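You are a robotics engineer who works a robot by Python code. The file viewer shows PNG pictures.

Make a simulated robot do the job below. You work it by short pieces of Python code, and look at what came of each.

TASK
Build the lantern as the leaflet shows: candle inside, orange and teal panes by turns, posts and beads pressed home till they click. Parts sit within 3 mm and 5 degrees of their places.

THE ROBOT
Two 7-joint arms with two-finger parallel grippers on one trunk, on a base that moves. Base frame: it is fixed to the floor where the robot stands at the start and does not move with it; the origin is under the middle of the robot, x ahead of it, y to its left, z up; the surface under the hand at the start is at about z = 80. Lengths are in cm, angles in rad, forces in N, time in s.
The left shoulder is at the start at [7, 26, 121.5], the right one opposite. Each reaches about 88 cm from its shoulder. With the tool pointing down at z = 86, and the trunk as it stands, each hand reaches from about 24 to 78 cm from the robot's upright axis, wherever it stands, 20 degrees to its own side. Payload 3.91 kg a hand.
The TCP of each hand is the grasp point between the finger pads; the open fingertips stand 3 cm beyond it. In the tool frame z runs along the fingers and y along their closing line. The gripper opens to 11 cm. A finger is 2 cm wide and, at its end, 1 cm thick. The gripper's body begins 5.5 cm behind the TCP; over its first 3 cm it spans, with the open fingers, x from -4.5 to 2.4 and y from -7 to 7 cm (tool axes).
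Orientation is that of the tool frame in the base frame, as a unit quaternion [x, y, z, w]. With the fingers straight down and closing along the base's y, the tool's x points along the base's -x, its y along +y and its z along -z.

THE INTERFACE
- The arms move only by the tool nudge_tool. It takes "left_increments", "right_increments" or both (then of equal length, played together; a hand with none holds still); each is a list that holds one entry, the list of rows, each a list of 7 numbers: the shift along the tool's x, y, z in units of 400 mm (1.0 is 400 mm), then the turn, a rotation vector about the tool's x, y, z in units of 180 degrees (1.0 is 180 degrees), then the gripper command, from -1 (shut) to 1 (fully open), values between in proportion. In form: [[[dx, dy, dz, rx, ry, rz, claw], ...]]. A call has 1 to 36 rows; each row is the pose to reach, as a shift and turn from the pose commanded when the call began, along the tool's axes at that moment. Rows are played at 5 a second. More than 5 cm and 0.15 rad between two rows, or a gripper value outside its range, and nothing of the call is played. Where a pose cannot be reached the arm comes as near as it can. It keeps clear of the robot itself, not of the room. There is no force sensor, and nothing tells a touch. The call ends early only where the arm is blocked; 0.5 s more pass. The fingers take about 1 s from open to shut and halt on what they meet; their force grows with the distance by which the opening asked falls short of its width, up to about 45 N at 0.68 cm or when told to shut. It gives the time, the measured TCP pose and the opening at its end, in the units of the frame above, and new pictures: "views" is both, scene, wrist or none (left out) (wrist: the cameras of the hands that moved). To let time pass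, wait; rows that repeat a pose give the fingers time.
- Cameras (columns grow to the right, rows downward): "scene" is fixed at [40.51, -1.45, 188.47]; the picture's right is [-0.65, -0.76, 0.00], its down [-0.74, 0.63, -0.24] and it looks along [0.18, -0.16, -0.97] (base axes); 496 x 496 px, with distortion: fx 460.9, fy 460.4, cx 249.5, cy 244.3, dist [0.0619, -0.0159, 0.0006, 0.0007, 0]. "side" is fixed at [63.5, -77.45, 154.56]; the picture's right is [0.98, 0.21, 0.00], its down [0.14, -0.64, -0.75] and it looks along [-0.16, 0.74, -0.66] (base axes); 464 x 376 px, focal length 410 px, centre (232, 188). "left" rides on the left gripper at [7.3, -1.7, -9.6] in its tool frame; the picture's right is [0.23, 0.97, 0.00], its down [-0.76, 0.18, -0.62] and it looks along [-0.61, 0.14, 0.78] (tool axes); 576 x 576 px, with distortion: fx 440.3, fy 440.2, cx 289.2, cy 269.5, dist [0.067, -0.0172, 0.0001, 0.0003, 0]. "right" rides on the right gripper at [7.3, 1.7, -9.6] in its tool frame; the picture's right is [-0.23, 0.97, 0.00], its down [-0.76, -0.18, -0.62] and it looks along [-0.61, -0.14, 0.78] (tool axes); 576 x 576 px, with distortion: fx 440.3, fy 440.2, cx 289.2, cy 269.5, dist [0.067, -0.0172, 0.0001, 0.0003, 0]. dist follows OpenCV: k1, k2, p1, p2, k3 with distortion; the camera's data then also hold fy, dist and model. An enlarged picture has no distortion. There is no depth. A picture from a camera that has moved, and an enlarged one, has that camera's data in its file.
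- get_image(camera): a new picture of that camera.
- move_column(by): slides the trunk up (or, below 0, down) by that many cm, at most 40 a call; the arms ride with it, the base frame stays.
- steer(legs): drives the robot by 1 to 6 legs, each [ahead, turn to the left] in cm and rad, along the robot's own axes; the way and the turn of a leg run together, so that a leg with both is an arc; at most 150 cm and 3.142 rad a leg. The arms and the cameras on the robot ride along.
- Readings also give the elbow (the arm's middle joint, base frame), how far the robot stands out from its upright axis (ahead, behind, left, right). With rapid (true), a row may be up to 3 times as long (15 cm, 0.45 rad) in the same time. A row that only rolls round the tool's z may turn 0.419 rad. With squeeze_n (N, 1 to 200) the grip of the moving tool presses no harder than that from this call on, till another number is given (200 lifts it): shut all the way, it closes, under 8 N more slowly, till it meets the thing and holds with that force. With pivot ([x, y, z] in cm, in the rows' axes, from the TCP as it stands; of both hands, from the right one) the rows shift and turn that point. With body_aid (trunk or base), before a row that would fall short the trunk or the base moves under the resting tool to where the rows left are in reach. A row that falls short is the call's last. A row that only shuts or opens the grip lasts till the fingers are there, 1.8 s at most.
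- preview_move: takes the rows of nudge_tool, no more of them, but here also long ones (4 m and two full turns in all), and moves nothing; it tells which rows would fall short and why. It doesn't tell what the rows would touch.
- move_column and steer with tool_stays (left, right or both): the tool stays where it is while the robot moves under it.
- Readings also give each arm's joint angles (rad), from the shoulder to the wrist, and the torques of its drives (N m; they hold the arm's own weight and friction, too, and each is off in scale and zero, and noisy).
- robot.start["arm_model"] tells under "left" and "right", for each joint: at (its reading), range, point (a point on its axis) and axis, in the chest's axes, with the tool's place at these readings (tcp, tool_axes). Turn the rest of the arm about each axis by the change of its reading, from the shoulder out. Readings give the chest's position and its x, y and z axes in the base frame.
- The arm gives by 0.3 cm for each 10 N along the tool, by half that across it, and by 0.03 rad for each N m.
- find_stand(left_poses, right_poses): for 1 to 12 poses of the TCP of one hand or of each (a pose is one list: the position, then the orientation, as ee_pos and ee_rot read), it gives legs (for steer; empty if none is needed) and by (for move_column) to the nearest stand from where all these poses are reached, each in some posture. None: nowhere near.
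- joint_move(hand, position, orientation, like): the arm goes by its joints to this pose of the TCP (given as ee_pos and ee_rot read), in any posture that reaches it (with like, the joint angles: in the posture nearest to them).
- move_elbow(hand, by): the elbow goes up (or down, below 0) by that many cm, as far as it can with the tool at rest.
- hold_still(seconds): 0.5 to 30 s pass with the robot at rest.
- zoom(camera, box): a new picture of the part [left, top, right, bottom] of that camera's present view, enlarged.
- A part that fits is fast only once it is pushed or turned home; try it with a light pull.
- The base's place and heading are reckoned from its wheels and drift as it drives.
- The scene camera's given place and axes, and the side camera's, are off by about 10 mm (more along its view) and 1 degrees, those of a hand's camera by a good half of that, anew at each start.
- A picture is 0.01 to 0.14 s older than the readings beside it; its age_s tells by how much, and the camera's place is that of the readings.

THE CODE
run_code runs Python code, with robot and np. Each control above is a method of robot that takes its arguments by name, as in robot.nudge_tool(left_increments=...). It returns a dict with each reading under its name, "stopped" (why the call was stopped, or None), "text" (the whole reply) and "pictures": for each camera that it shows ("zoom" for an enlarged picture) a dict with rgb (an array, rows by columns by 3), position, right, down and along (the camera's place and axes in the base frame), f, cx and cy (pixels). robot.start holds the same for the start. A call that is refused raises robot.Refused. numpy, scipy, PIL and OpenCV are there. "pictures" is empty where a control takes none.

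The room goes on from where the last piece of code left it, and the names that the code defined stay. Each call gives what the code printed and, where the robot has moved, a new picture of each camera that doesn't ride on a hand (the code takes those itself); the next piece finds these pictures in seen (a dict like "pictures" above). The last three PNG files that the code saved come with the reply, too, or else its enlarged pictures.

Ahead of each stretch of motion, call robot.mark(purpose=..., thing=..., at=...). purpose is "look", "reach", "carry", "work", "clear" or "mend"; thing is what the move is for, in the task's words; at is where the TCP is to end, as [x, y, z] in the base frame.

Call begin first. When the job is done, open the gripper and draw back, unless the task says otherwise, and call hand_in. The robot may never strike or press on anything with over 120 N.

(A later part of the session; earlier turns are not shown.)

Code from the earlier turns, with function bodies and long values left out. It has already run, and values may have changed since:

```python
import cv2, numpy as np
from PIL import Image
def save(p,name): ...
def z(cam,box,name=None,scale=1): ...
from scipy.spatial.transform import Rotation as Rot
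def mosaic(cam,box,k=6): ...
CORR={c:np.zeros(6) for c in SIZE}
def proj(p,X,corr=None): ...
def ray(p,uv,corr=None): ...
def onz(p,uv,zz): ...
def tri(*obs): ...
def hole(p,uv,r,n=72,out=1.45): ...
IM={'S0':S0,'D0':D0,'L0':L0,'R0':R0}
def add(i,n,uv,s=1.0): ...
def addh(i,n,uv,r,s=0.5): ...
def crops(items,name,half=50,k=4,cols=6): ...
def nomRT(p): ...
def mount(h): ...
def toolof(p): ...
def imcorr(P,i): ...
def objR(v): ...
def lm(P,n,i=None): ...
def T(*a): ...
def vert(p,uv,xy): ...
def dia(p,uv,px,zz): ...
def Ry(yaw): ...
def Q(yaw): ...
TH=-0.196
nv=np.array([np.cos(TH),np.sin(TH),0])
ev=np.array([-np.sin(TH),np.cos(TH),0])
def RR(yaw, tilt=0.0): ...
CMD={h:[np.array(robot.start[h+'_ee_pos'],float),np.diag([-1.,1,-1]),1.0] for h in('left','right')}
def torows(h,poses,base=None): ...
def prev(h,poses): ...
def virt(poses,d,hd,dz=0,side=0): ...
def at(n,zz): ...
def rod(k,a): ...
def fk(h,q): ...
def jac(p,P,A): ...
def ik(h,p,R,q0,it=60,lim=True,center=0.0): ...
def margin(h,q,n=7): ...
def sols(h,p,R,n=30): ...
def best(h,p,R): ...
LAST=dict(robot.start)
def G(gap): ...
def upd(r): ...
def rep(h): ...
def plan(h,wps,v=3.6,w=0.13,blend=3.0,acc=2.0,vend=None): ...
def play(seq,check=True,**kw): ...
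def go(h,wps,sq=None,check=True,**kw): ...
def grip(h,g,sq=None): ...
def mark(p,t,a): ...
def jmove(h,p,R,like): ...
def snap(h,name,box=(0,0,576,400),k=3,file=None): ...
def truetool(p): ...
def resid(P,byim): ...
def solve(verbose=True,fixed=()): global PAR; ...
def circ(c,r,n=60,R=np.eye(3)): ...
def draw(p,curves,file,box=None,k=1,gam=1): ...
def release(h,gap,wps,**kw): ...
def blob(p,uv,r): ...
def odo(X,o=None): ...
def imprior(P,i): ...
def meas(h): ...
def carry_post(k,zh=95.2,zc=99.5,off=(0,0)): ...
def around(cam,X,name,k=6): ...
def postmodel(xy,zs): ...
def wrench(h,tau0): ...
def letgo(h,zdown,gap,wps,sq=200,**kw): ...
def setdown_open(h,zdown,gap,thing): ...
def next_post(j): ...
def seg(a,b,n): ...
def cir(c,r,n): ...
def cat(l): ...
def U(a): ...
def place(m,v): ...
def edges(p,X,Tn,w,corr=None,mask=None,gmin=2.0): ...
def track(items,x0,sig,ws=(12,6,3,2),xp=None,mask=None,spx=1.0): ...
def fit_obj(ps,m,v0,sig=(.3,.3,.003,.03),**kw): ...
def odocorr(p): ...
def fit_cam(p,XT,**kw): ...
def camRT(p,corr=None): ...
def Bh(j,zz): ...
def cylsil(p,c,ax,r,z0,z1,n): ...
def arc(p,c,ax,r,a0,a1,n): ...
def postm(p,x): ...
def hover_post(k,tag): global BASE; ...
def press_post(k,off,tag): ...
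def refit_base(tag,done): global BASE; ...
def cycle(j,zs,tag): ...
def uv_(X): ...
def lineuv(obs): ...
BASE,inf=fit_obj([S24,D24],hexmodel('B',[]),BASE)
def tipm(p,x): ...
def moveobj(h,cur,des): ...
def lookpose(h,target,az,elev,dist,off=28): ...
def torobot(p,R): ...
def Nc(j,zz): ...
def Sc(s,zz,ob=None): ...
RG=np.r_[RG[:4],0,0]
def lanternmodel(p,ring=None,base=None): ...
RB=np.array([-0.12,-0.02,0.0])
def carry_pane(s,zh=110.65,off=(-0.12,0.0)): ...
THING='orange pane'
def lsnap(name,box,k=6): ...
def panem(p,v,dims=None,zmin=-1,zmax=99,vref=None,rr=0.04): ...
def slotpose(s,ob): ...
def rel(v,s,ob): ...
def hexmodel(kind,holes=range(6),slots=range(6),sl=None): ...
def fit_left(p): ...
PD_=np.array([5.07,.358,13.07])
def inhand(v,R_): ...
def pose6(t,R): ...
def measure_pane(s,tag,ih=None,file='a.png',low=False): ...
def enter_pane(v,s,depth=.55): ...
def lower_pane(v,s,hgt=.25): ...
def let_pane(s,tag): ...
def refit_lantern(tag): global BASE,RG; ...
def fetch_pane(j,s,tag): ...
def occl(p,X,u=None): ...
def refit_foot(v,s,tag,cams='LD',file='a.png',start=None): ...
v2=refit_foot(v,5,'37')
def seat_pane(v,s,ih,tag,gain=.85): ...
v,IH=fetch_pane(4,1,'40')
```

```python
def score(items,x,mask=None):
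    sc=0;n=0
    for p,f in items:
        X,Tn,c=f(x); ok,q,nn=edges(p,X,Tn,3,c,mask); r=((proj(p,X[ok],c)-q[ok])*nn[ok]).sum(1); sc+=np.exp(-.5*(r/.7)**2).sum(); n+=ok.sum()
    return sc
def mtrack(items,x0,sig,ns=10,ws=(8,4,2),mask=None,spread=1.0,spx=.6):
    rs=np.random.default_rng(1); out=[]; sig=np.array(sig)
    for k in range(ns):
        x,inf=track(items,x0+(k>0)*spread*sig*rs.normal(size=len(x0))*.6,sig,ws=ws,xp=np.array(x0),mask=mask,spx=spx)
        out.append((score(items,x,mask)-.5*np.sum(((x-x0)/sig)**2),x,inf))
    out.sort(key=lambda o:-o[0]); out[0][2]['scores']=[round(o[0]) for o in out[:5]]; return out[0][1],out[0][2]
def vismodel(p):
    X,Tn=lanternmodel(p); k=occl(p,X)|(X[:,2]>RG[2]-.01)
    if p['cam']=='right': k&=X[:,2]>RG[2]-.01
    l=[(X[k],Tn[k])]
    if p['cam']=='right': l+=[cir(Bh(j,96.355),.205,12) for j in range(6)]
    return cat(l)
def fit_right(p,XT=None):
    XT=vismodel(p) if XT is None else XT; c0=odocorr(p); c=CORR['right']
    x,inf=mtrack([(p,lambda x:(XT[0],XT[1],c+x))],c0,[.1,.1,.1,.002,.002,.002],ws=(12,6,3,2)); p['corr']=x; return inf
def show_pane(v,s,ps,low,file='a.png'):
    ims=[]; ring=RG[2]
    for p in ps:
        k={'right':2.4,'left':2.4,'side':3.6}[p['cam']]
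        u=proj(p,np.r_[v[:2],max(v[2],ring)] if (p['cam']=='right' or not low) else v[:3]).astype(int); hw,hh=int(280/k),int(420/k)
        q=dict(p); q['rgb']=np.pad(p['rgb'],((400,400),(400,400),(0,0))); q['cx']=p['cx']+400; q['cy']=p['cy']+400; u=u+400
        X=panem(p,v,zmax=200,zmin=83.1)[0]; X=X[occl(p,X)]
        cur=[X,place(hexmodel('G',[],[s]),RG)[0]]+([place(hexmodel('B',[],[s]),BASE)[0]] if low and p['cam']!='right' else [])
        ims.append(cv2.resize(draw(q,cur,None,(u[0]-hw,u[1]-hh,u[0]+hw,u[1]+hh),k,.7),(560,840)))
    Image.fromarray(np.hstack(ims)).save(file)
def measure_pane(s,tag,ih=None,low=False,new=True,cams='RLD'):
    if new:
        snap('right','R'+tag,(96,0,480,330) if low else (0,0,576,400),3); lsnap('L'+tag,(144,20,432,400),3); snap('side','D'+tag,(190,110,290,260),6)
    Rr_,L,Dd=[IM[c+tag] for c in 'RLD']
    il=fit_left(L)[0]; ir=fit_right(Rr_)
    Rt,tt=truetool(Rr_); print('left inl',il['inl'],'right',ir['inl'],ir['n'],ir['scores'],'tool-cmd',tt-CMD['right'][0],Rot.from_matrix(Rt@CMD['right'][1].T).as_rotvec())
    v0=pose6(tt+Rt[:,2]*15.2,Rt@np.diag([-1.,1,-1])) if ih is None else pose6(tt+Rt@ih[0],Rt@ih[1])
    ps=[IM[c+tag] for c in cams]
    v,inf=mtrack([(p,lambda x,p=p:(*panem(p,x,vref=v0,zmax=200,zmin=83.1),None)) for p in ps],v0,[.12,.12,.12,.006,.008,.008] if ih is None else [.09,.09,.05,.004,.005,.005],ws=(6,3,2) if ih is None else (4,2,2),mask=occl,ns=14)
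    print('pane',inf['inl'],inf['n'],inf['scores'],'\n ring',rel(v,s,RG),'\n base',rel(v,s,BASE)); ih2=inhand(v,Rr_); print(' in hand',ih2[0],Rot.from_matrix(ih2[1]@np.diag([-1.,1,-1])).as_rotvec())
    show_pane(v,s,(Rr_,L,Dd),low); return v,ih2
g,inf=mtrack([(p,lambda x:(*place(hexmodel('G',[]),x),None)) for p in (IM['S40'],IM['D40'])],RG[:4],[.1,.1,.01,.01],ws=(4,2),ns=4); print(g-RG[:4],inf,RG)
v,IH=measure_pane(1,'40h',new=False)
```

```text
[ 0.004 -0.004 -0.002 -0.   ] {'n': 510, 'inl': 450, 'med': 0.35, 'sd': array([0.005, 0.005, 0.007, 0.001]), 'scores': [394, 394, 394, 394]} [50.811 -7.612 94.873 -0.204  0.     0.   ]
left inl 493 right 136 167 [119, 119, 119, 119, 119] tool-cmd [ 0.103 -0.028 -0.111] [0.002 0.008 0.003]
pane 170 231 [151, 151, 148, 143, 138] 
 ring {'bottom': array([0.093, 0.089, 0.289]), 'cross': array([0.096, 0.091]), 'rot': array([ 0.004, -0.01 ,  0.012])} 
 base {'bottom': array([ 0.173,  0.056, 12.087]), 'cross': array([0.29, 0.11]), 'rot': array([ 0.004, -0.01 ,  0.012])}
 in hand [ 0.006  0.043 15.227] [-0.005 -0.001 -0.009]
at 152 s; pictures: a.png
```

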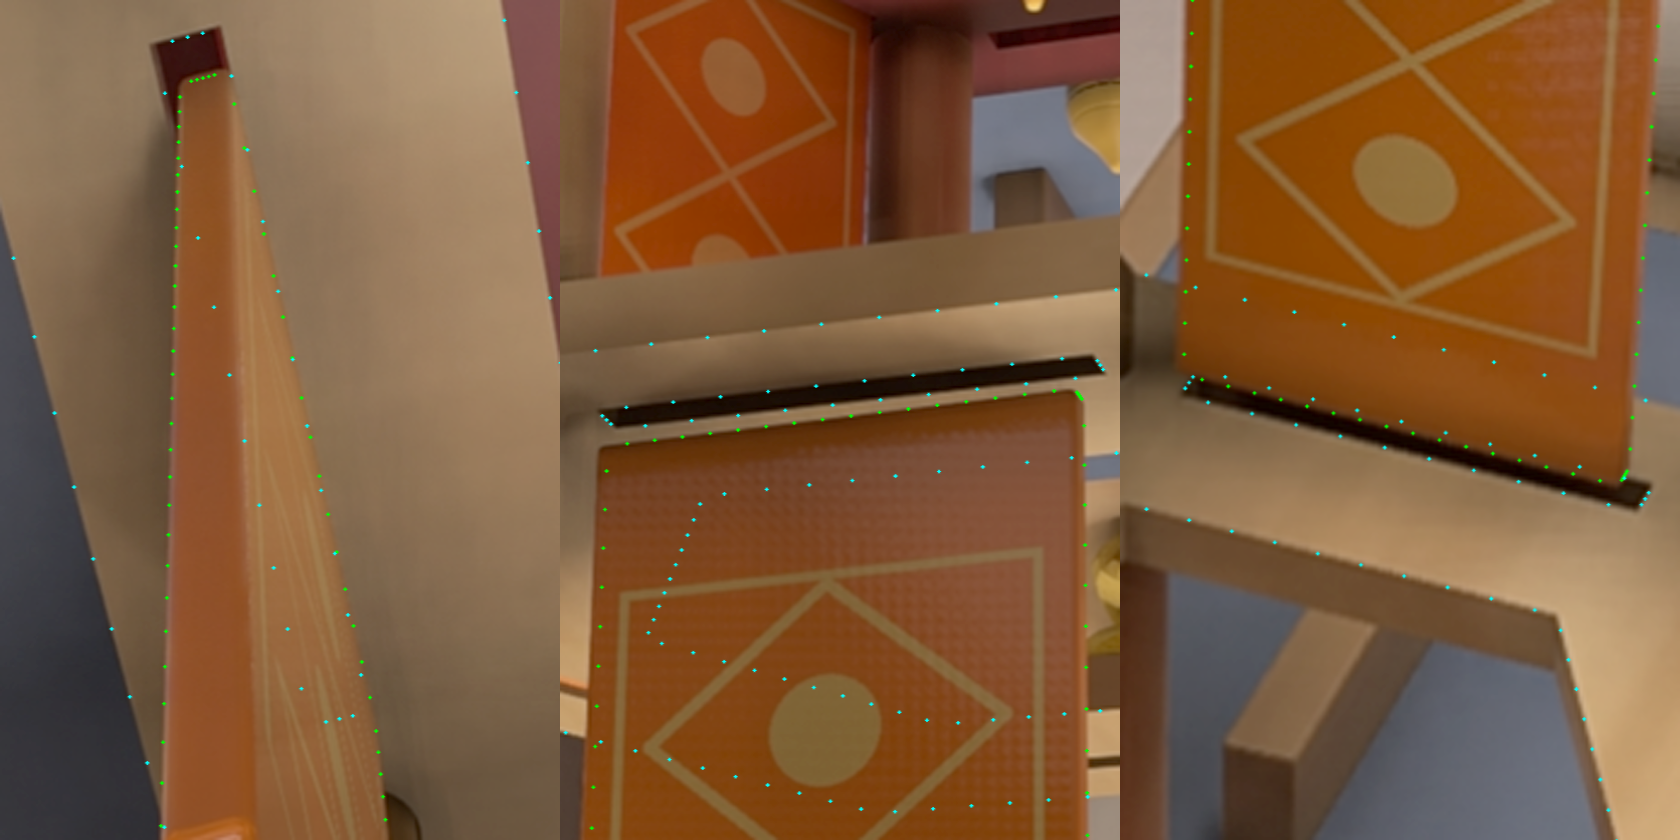

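```python
ps=[IM[c+'40h'] for c in 'RLD']
x,inf=mtrack([(p,lambda x,p=p:(*panem(p,x[:6],np.r_[x[6:],PD_[2]],vref=v,zmax=200),None)) for p in ps],np.r_[v,PD_[:2]],[.1,.1,.1,.006,.008,.008,.08,.03],ws=(5,3,2),mask=occl); print(x,inf['scores'],rel(x[:6],1,RG))
PD_[:2]=x[6:]; v=x[:6]; IH=inhand(v,ps[0])
def trim(v,s,hgt=.14):
    p1,R1_=moveobj('right',v,slotpose(s,RG)+[0,0,hgt,0,0,0]); print('shift',p1-CMD['right'][0])
    go('right',[(p1,R1_,None)],v=.3)
trim(v,1)
v,IH=measure_pane(1,'41',IH)
```

```text
[51.987 -1.229 95.167  2.947 -0.002  0.011  5.14   0.378] [201, 200, 200, 200, 200] {'bottom': array([0.138, 0.086, 0.294]), 'cross': array([0.141, 0.088]), 'rot': array([ 0.004, -0.01 ,  0.009])}
shift [-0.016  0.027 -0.154]
t=152.4 right pos [ 52.061  -1.144 110.24 ] err [ 0.017  0.032 -0.106] rot [0.002 0.007 0.006] gap 0.27 q [ 2.368 -0.239 -2.053  1.686 -0.773  0.686  0.461] m 0.16 j2
left inl 493 right 206 243 [184, 184, 184, 184, 184] tool-cmd [ 0.085 -0.019 -0.055] [0.001 0.007 0.004]
pane 226 258 [201, 201, 201, 201, 200] 
 ring {'bottom': array([-0.017, -0.001,  0.235]), 'cross': array([-0.018, -0.001]), 'rot': array([-0.   ,  0.002,  0.001])} 
 base {'bottom': array([ 0.062, -0.034, 12.034]), 'cross': array([ 0.037, -0.034]), 'rot': array([-0.   ,  0.002,  0.   ])}
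 in hand [-0.019  0.035 15.183] [-0.004 -0.001 -0.005]
at 152 s; pictures: scene, side, a.png
```

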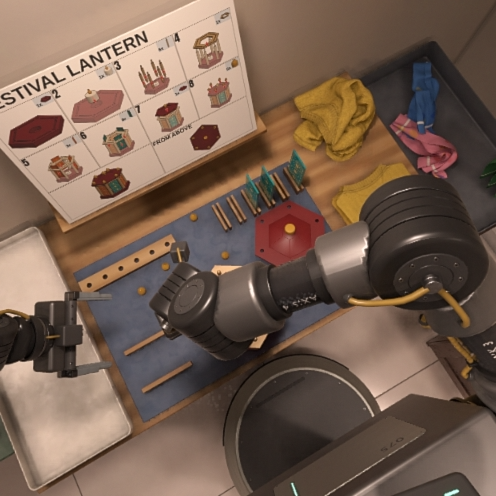

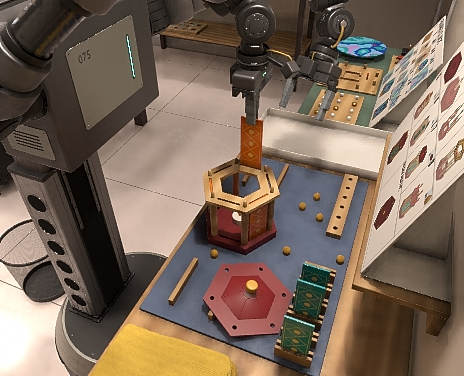

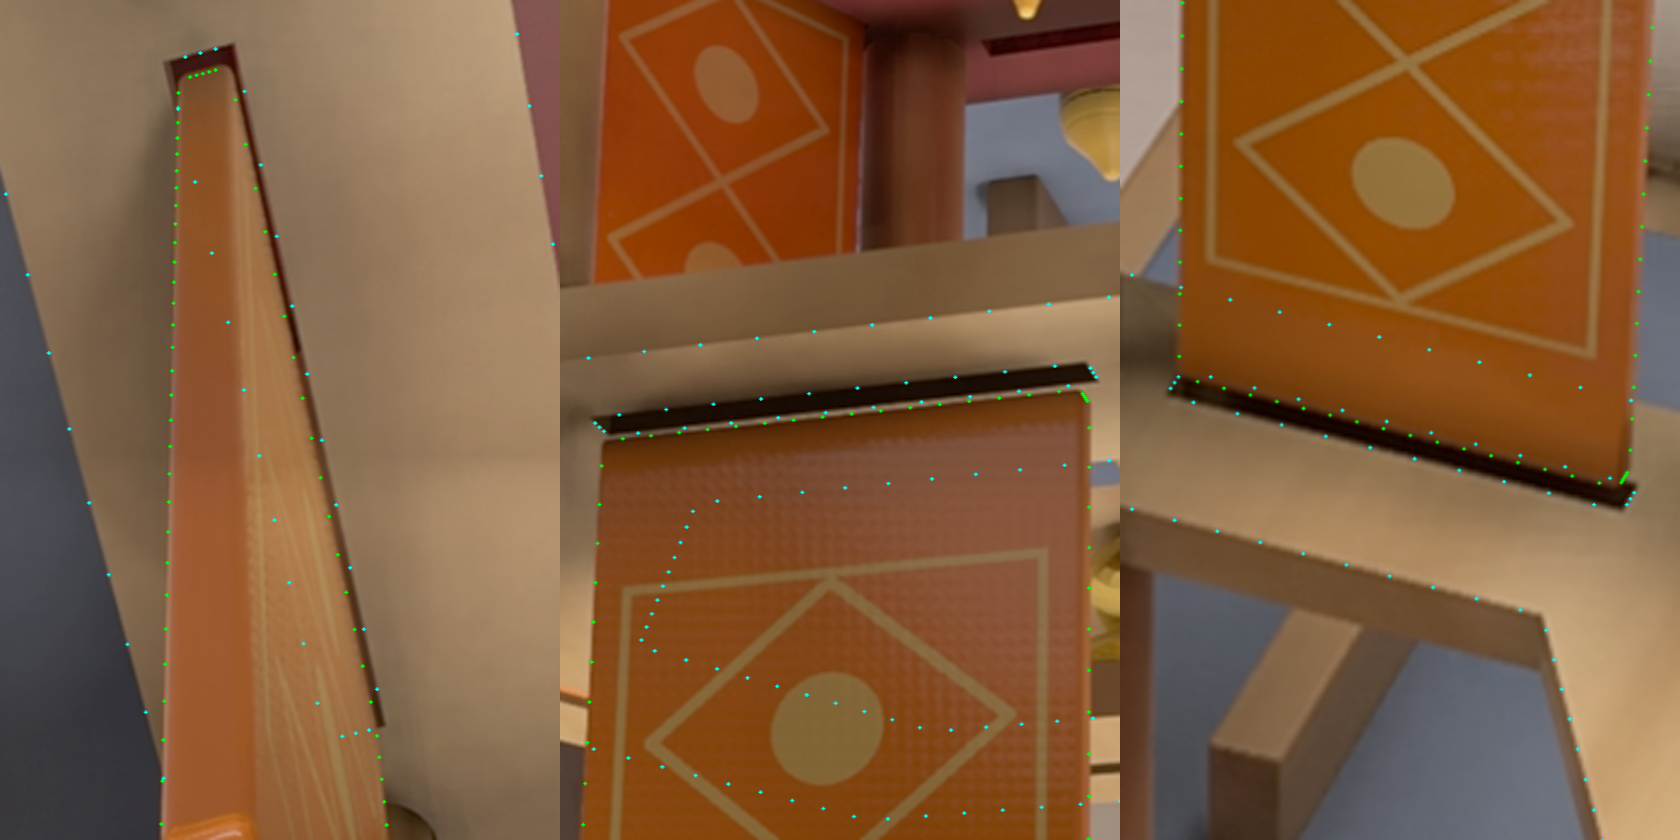

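```python
v,F=enter_pane(v,1)
assert F[2]<8
lower_pane(v,1)
v,IH2=measure_pane(1,'42',IH,low=True)
```

```text
t=153.5 right pos [ 52.171  -1.173 109.56 ] err [ 0.145 -0.001 -0.001] rot [0.002 0.007 0.004] gap 0.27 q [ 2.354 -0.243 -2.058  1.689 -0.771  0.668  0.463] m 0.16 j2
force [ 0.166 -0.055 -0.676] went down 0.6799999999999926 of 0.7853140065720823
shift [  0.056  -0.024 -10.999]
t=155.9 right pos [52.131 -1.204 98.23 ] err [ 0.049 -0.008 -0.332] rot [-0.001  0.002  0.004] gap 0.27 q [ 2.086 -0.286 -2.087  1.7   -0.853  0.4    0.445] m 0.12 j2
left inl 304 right 31 36 [28, 28, 24, 24, 24] tool-cmd [ 0.371 -0.009 -0.13 ] [-0.003  0.002  0.006]
pane 74 83 [71, 70, 70, 70, 66] 
 ring {'bottom': array([ -0.504,   0.082, -11.62 ]), 'cross': array([-0.39 ,  0.051]), 'rot': array([0.003, 0.01 , 0.001])} 
 base {'bottom': array([-0.425,  0.049,  0.179]), 'cross': array([-0.426,  0.049]), 'rot': array([0.003, 0.01 , 0.001])}
 in hand [ 0.031  0.111 15.18 ] [-0.003 -0.001 -0.004]
at 156 s; pictures: scene, side, a.png
```

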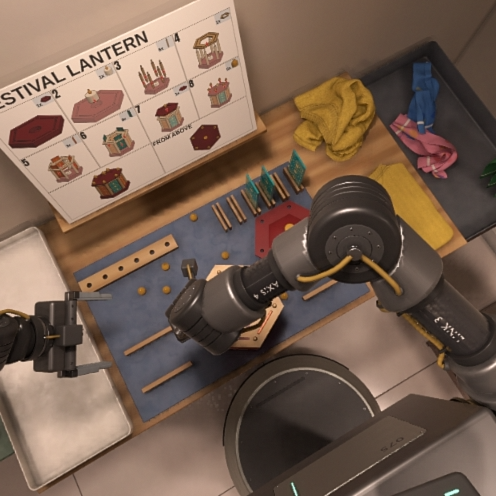

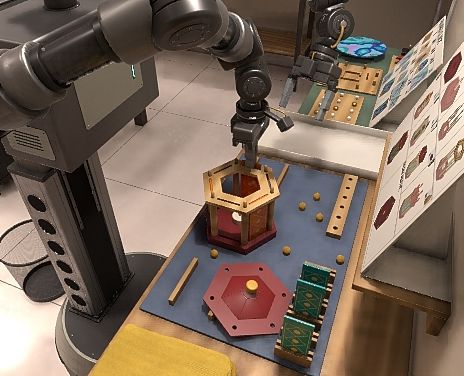

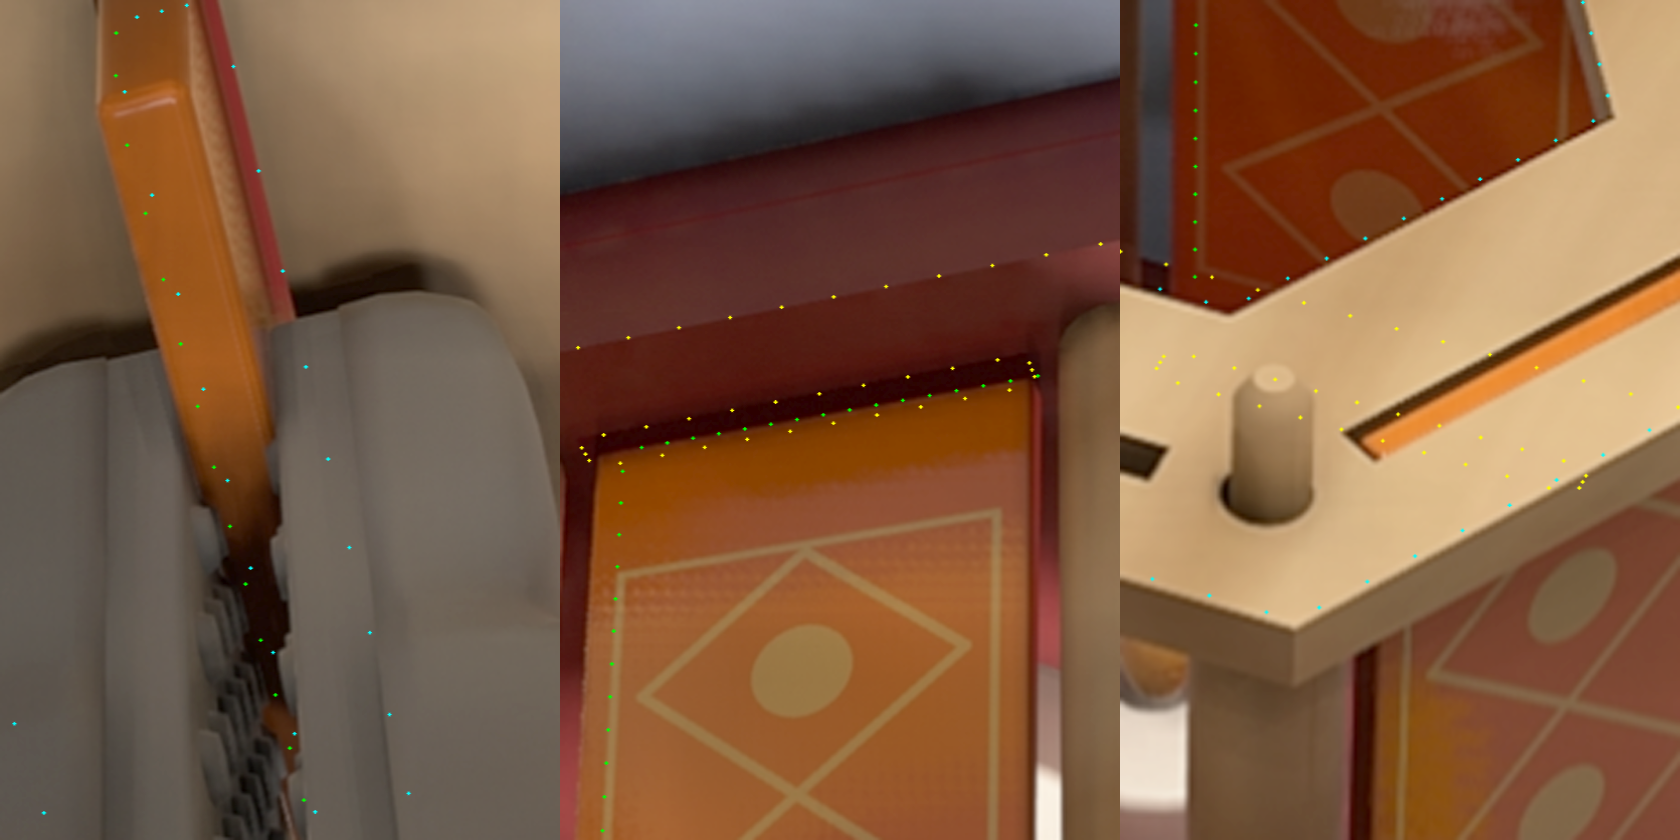

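```python
def refit_all(tag,free_base=True):
    global RG,BASE
    L,Dd=IM['L'+tag],IM['D'+tag]; c=CORR['left']; lc=L['corr'].copy()
    def mk(p):
        def f(x):
            ring=np.r_[x[0],x[1],RG[2],x[2],0,0]; base=np.r_[x[3],x[4],BASE[2],x[5]]
            X,Tn=lanternmodel(p,ring,base); return X[keep[id(p)]],Tn[keep[id(p)]],(c+x[6:] if p is L else None)
        return f
    keep={}
    for p in(L,Dd):
        X,_=lanternmodel(p); k=occl(p,X+(camRT(p)[1]-X)*.002)|(X[:,2]>RG[2]-.01); keep[id(p)]=k
    x0=np.r_[RG[[0,1,3]],BASE[[0,1,3]],lc]
    x,inf=mtrack([(p,mk(p)) for p in(L,Dd)],x0,[.1,.1,.006,.06,.06,.004,.05,.05,.05,.002,.002,.002],ws=(6,3,2),ns=4)
    print('ring',x[:3]-x0[:3],'base',x[3:6]-x0[3:6],inf['inl'],inf['n'],'ring-base',x[:3]-x[3:6])
    RG=np.r_[x[0],x[1],RG[2],x[2],0,0]; BASE=np.r_[x[3],x[4],BASE[2],x[5]]; L['corr']=x[6:]
def foot(s,tag,zb,cams='LD'):
    v0=slotpose(s,BASE)+[0,0,zb,0,0,0]; ps=[IM[c+tag] for c in cams]
    g_=slotpose(s,RG)[:3]
    v,inf=mtrack([(p,lambda x,p=p:(*panem(p,x,vref=v0,zmax=200,zmin=83.1),None)) for p in ps],v0,[.08,.08,.06,.004,.006,.006],ws=(4,2,2),mask=occl,ns=16)
    print('pane',inf['inl'],inf['n'],inf['scores'],'\n ring',rel(v,s,RG),'\n base',rel(v,s,BASE))
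    show_pane(v,s,[IM[c+tag] for c in 'LD'],True); return v
refit_all('42')
v=foot(1,'42',.2)
```

```text
ring [ 0.038 -0.105 -0.001] base [-0.014 -0.009  0.   ] 783 858 ring-base [-0.022 -0.047 -0.002]
pane 96 126 [83, 82, 82, 56, 56] 
 ring {'bottom': array([ -0.089,  -0.009, -11.616]), 'cross': array([-0.052, -0.021]), 'rot': array([0.001, 0.003, 0.002])} 
 base {'bottom': array([-0.092,  0.042,  0.183]), 'cross': array([-0.092,  0.042]), 'rot': array([ 0.001,  0.003, -0.001])}
at 156 s; pictures: a.png
```

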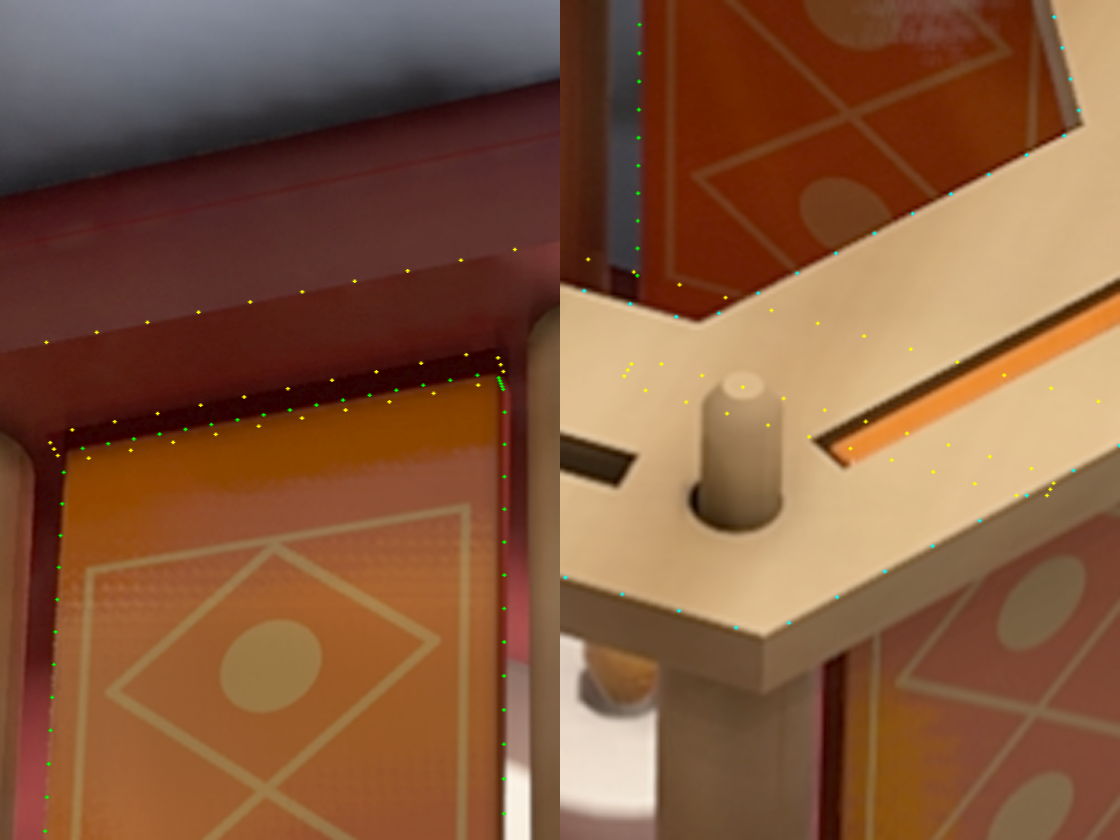

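```python
def lowcheck(s,tag,zb,cams='LD'):
    L=lsnap('L'+tag,(144,20,432,400),3); snap('side','D'+tag,(190,110,290,260),6); fit_left(L); refit_all(tag)
    return foot(s,tag,zb,cams)
def seat_pane(v,s,ih,tag,gain=.8):
    tau0=np.array(LAST['right_joint torques']); r=rel(v,s,BASE)['bottom']; Rs=objR(slotpose(s,BASE)); z0=meas('right')[0][2]
    tipz=v[2]+ih[0][2]-3.01; dz=tipz-RG[2]-.04; print('down',dz,'into groove by',dz-r[2])
    d=-Rs@np.r_[r[0]*(abs(r[0])>.04),gain*r[1]*(abs(r[1])>.025),0]; p=CMD['right'][0]+d; R=CMD['right'][1]
    play({'right':[(p-[0,0,t],R,-1) for t in(.0,.1,dz*.6,dz)]})
    F=wrench('right',tau0); print('force',F,'went down',z0-meas('right')[0][2])
    L=lsnap('L'+tag,(144,20,432,400),3); Dd=snap('side','D'+tag,(190,110,290,260),6); fit_left(L)
    show_pane(v+np.r_[d[:2],-dz,0,0,0],s,[L,Dd],True)
    return F
F=seat_pane(v,1,IH,'43')
```

```text
down 0.5171065361052376 into groove by 0.3345942175217749
t=157.1 right pos [52.121 -1.214 97.95 ] err [ 0.122 -0.069 -0.095] rot [-0.001  0.002  0.004] gap 0.27 q [ 2.058 -0.283 -2.068  1.695 -0.885  0.382  0.433] m 0.12 j2
force [ 0.144 -1.202  2.894] went down 0.28000000000000114
at 157 s; pictures: scene, side, a.png
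```

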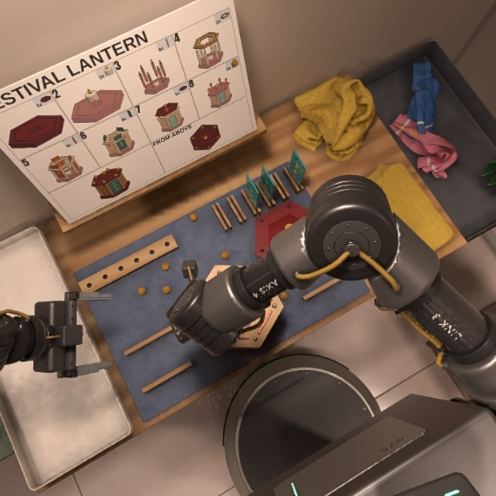

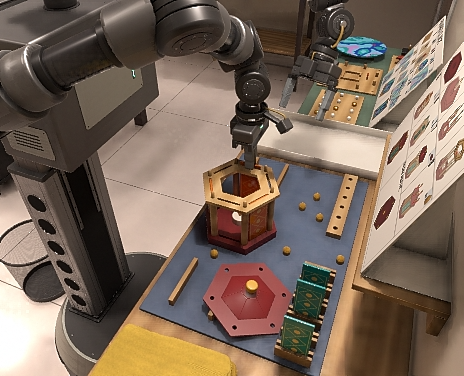

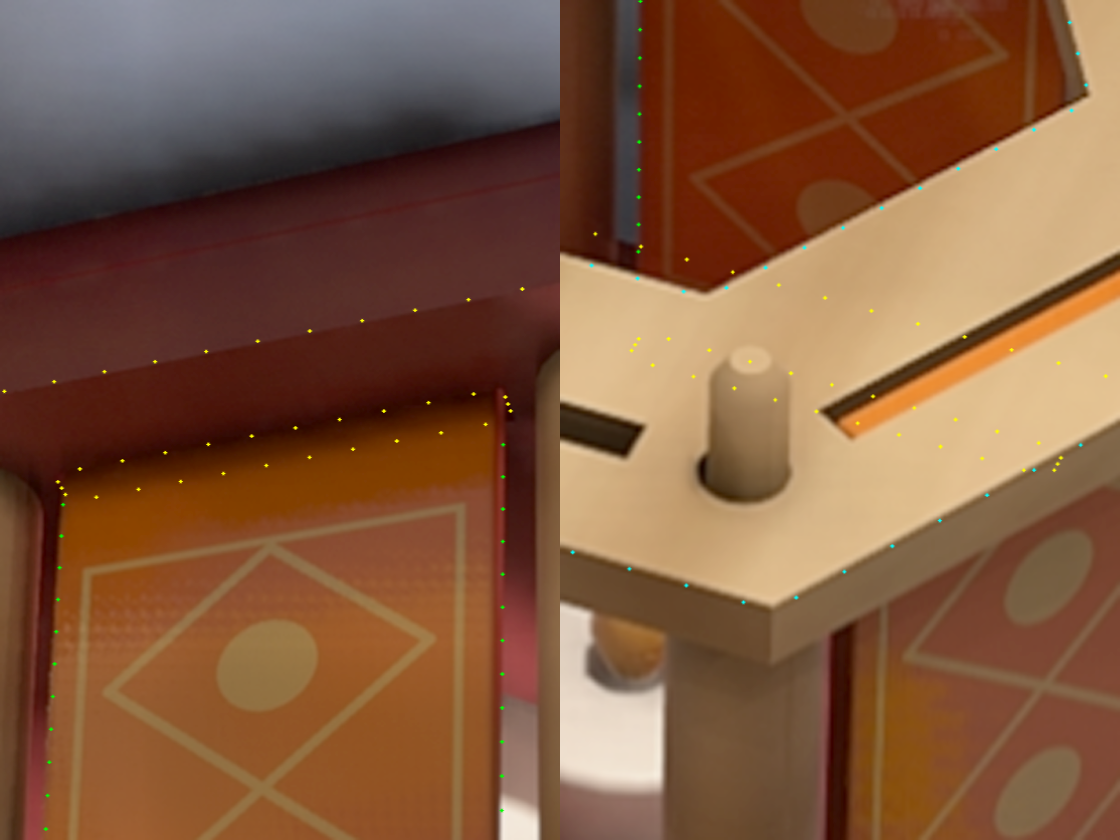

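```python
let_pane(1,'44')
```

```text
t=157.9 right pos [52.091 -1.214 97.96 ] err [ 0.092 -0.069 -0.085] rot [-0.001  0.002  0.004] gap 2.19 q [ 2.059 -0.281 -2.068  1.696 -0.885  0.382  0.433] m 0.12 j2
at 158 s; pictures: scene, side, a.png
```

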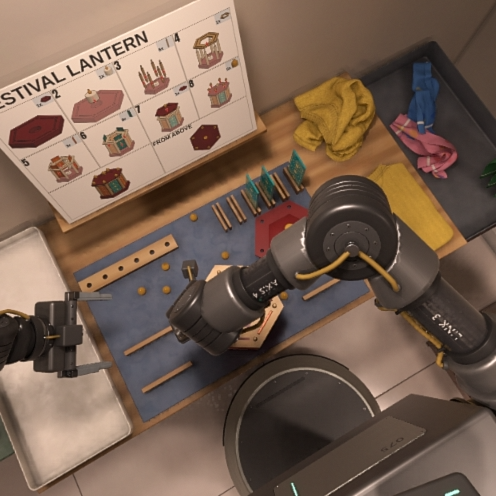

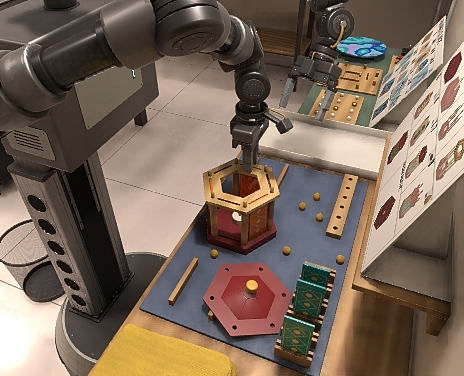

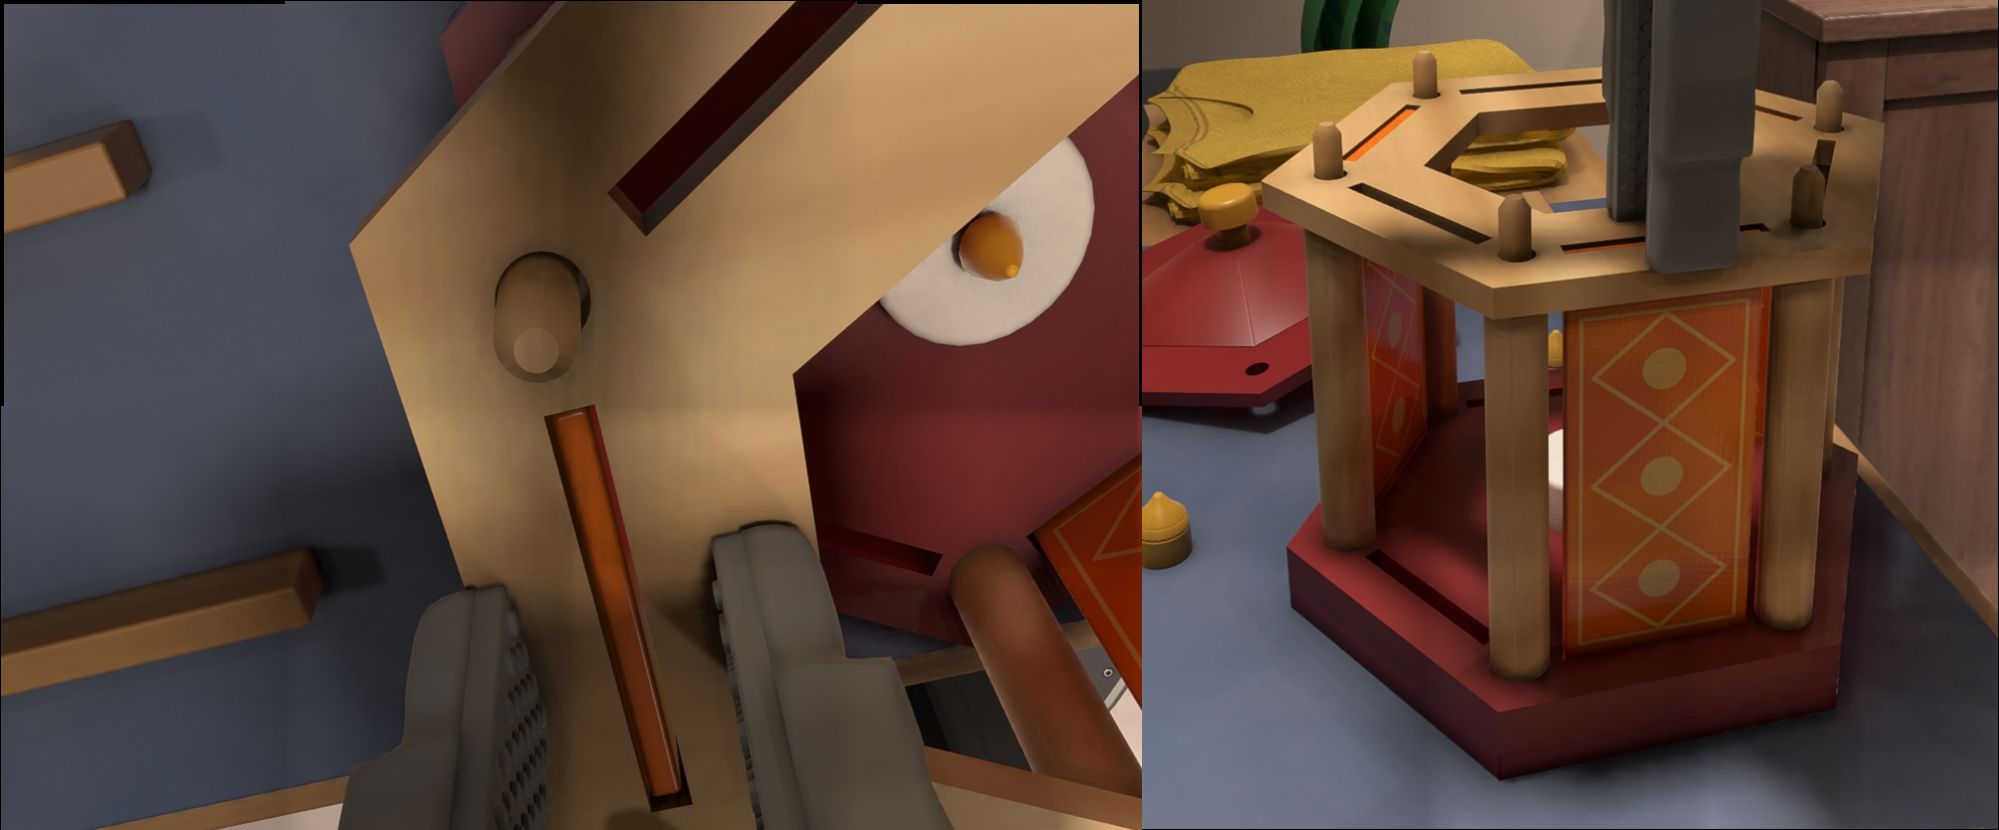

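```python
def yawof(R): return (np.arctan2(-R[1,0],-R[0,0])-TH+.6)%(2*np.pi)-.6
def fetch_pane(j,s,tag):
    p=CMD['right'][0].copy(); tg=Nc(j,96.28)+RB+0.05*ev; y0=yawof(CMD['right'][1])
    mark('reach',THING,tg)
    a=np.r_[p[:2],102.3]; b=np.r_[(tg-5*nv)[:2],102.3]
    go('right',[(a,None,None),((a+b)/2,RR(TH+y0/2),None),(b,RR(TH),None),(np.r_[tg[:2],101],None,None),(tg,None,None)],blend=2.2,acc=1.5,w=.147,v=4)
    refit_lantern(tag)
    Rr_=snap('right','R'+tag,(192,0,384,340),3); Rt,tt=truetool(Rr_)
    c=Rt.T@(Nc(j,93.94)-tt); print('pane top in tool',c); assert abs(c[1])<.4 and 1.8<c[2]<2.5
    grip('right',-1); assert .15<LAST['right_finger_gap']<.4
    carry_pane(s,zh=110.55,off=(-0.1,-0.02))
    return measure_pane(s,tag+'h')
THING='teal pane'
v,IH=fetch_pane(2,2,'45')
```

```text
t=164.1 right pos [ 69.246 -27.61   96.02 ] err [ 0.27 -0.08 -0.26] rot [ 0.     0.004 -0.   ] gap 2.19 q [ 1.785  0.105 -2.091  1.059 -1.234  0.428  2.539] m 0.23 j5
ring [-0.023  0.052  0.     0.003] 292 309
base [ 0.002 -0.003 -0.    -0.   ] 116 148
pane top in tool [ 0.083 -0.058  2.129]
t=164.9 right pos [ 69.256 -27.6    96.01 ] err [ 0.28 -0.07 -0.27] rot [0.002 0.004 0.002] gap 0.28 q [ 1.785  0.105 -2.089  1.058 -1.232  0.428  2.539] m 0.23 j5
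t=168.6 right pos [ 46.01  -3.35 110.33] err [ 0.202 -0.029 -0.22 ] rot [-0.001  0.006 -0.002] gap 0.28 q [ 2.211 -0.101 -1.723  1.909 -1.129  0.532  2.611] m 0.30 j2
left inl 480 right 277 327 [246, 246, 246, 246, 246] tool-cmd [ 0.28  -0.014 -0.087] [-0.     0.008 -0.003]
pane 225 236 [198, 197, 197, 197, 197] 
 ring {'bottom': array([-0.092,  0.019,  0.437]), 'cross': array([-0.093,  0.025]), 'rot': array([ 0.013,  0.002, -0.003])} 
 base {'bottom': array([-0.121,  0.056, 12.236]), 'cross': array([-0.148,  0.218]), 'rot': array([ 0.013,  0.002, -0.002])}
 in hand [ 0.099  0.088 15.154] [-0.007 -0.004  0.   ]
at 169 s; pictures: scene, side, a.png
```

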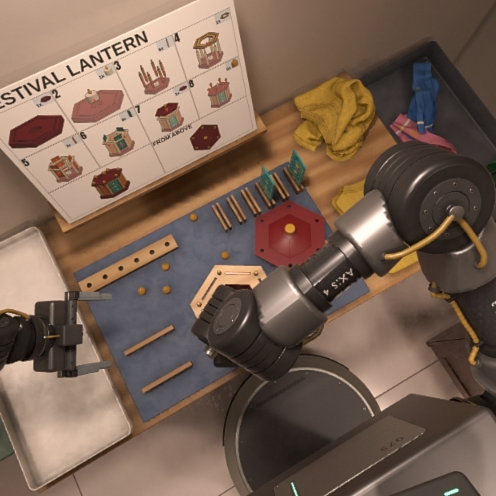

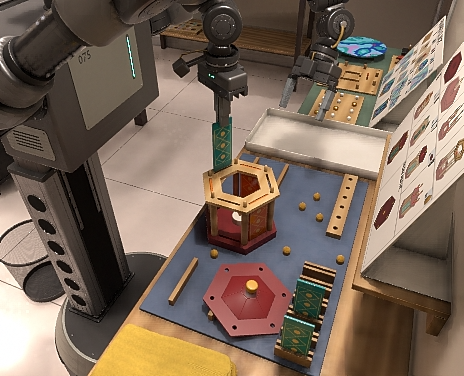

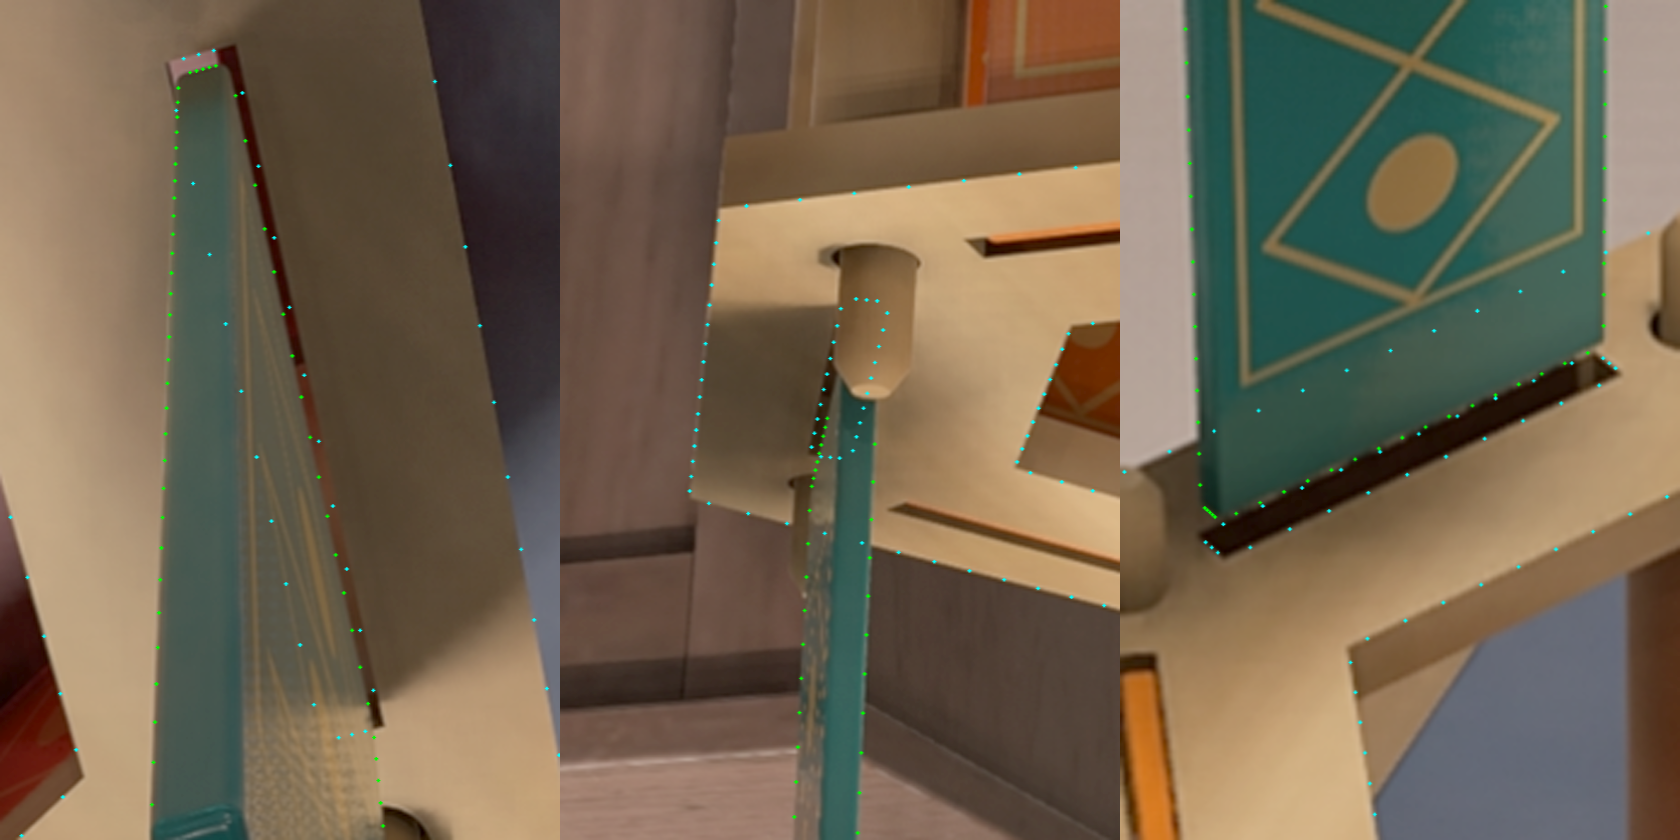

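```python
trim(v,2)
v,IH=measure_pane(2,'46',IH)
```

```text
shift [-0.099  0.164 -0.299]
t=169.3 right pos [ 45.94  -3.22 110.08] err [ 0.23  -0.064 -0.171] rot [0.005 0.002 0.006] gap 0.28 q [ 2.211 -0.108 -1.719  1.925 -1.127  0.51   2.623] m 0.29 j2
left inl 483 right 275 317 [242, 242, 242, 242, 242] tool-cmd [ 0.205 -0.019 -0.124] [0.003 0.004 0.003]
pane 207 227 [182, 182, 182, 182, 182] 
 ring {'bottom': array([0.031, 0.029, 0.091]), 'cross': array([0.032, 0.029]), 'rot': array([-0.002, -0.007,  0.006])} 
 base {'bottom': array([ 0.003,  0.066, 11.89 ]), 'cross': array([0.089, 0.043]), 'rot': array([-0.002, -0.007,  0.006])}
 in hand [ 0.098  0.069 15.162] [-0.006 -0.005  0.   ]
at 169 s; pictures: scene, side, a.png
```

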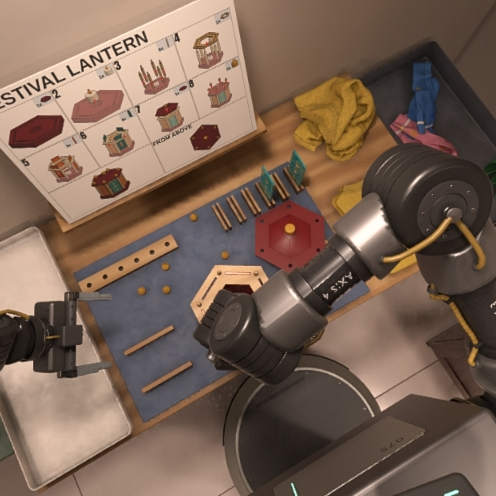

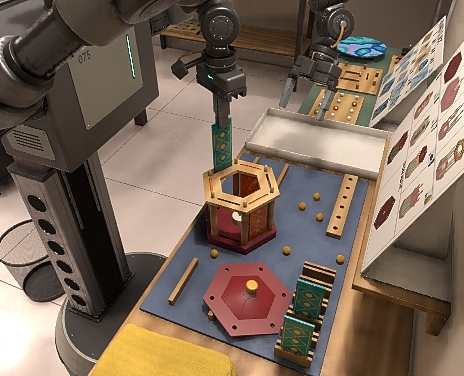

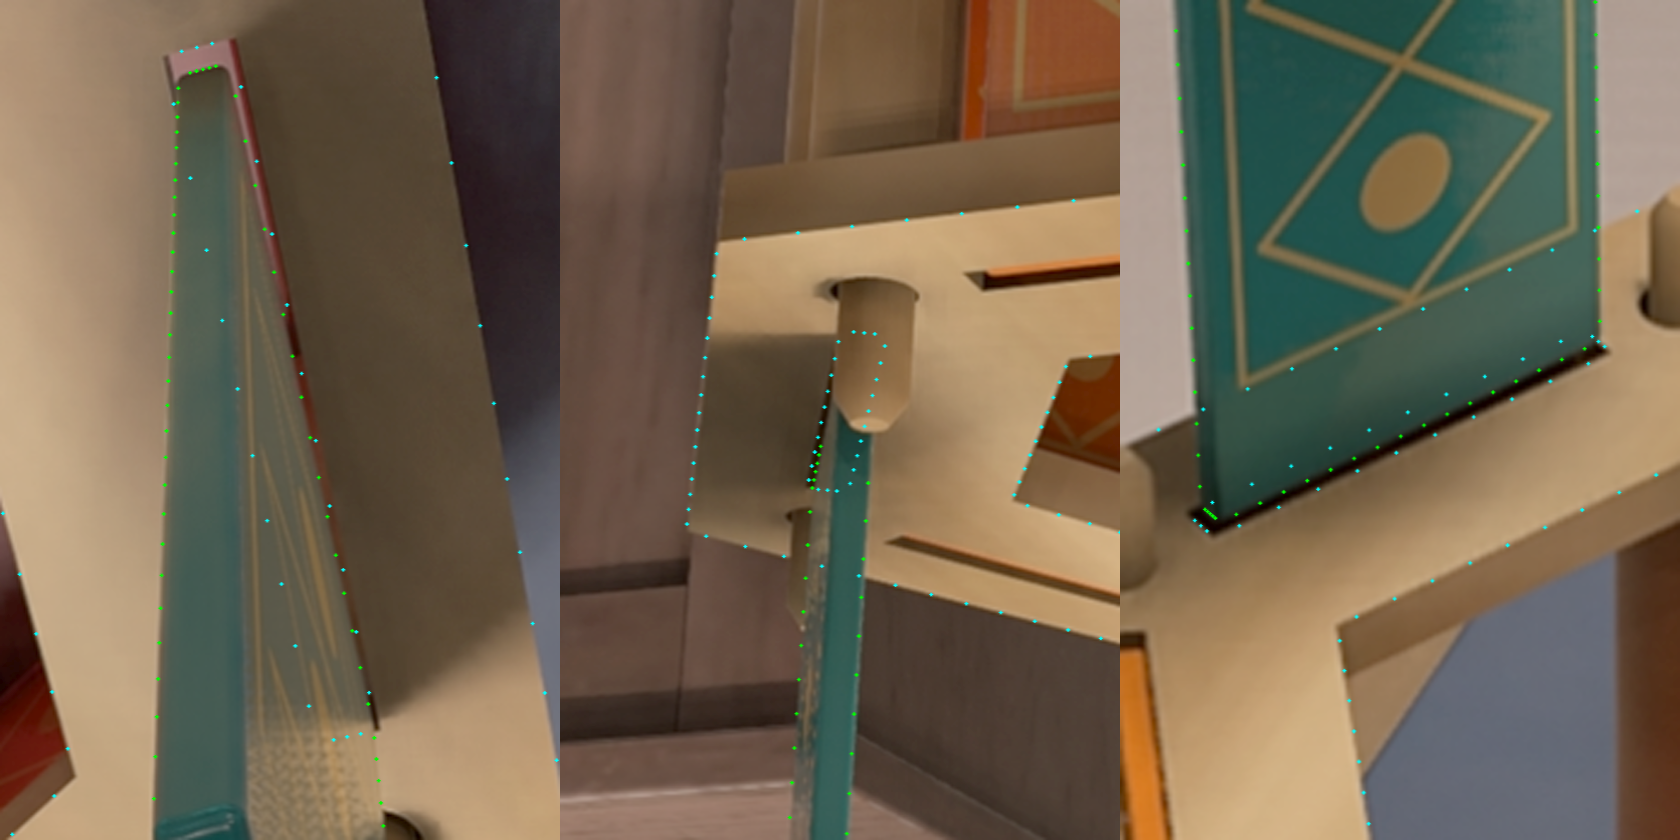

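```python
v[3]-=0.003
v,F=enter_pane(v,2)
assert F[2]<8
lower_pane(v,2)
v=lowcheck(2,'47',.2)
R47=snap('right','R47'); print(fit_right(R47)); Rt,tt=truetool(R47); vk=pose6(tt+Rt@IH[0],Rt@IH[1]); print('by hand',rel(vk,2,BASE),rel(vk,2,RG))
Image.fromarray(cv2.resize(draw(R47,[vismodel(R47)[0]],None),None,fx=.6,fy=.6,interpolation=cv2.INTER_AREA)).save('b.png')
```

```text
t=170.4 right pos [ 45.73   -3.371 109.49 ] err [ 0.042 -0.191 -0.12 ] rot [0.005 0.002 0.006] gap 0.28 q [ 2.199 -0.11  -1.724  1.934 -1.126  0.494  2.63 ] m 0.29 j2
force [-0.19   0.908 -0.512] went down 0.5900000000000034 of 0.6412244247120384
shift [  0.134   0.043 -10.999]
t=172.7 right pos [45.979 -3.03  98.36 ] err [ 0.156  0.107 -0.251] rot [-0.     0.004  0.005] gap 0.28 q [ 1.988 -0.188 -1.88   1.943 -1.073  0.246  2.656] m 0.21 j2
ring [-0.013  0.003  0.001] base [-0.002 -0.002 -0.   ] 793 878 ring-base [-0.056  0.009  0.002]
pane 51 54 [46, 46, 46, 46, 46] 
 ring {'bottom': array([  0.021,   0.005, -11.557]), 'cross': array([0.028, 0.048]), 'rot': array([-0.004,  0.001, -0.002])} 
 base {'bottom': array([-0.02 ,  0.054,  0.241]), 'cross': array([-0.021,  0.053]), 'rot': array([-0.004,  0.001,  0.   ])}
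{'n': 206, 'inl': 163, 'med': 0.33, 'sd': array([0.016, 0.017, 0.011, 0.001, 0.001, 0.001]), 'scores': [141, 141, 141, 141, 141]}
by hand {'bottom': array([-0.066,  0.059,  0.24 ]), 'cross': array([-0.066,  0.059]), 'rot': array([-0.003,  0.001, -0.001])} {'bottom': array([ -0.024,   0.011, -11.558]), 'cross': array([-0.01 ,  0.049]), 'rot': array([-0.003,  0.001, -0.002])}
at 173 s; pictures: scene, side, a.png, b.png
```

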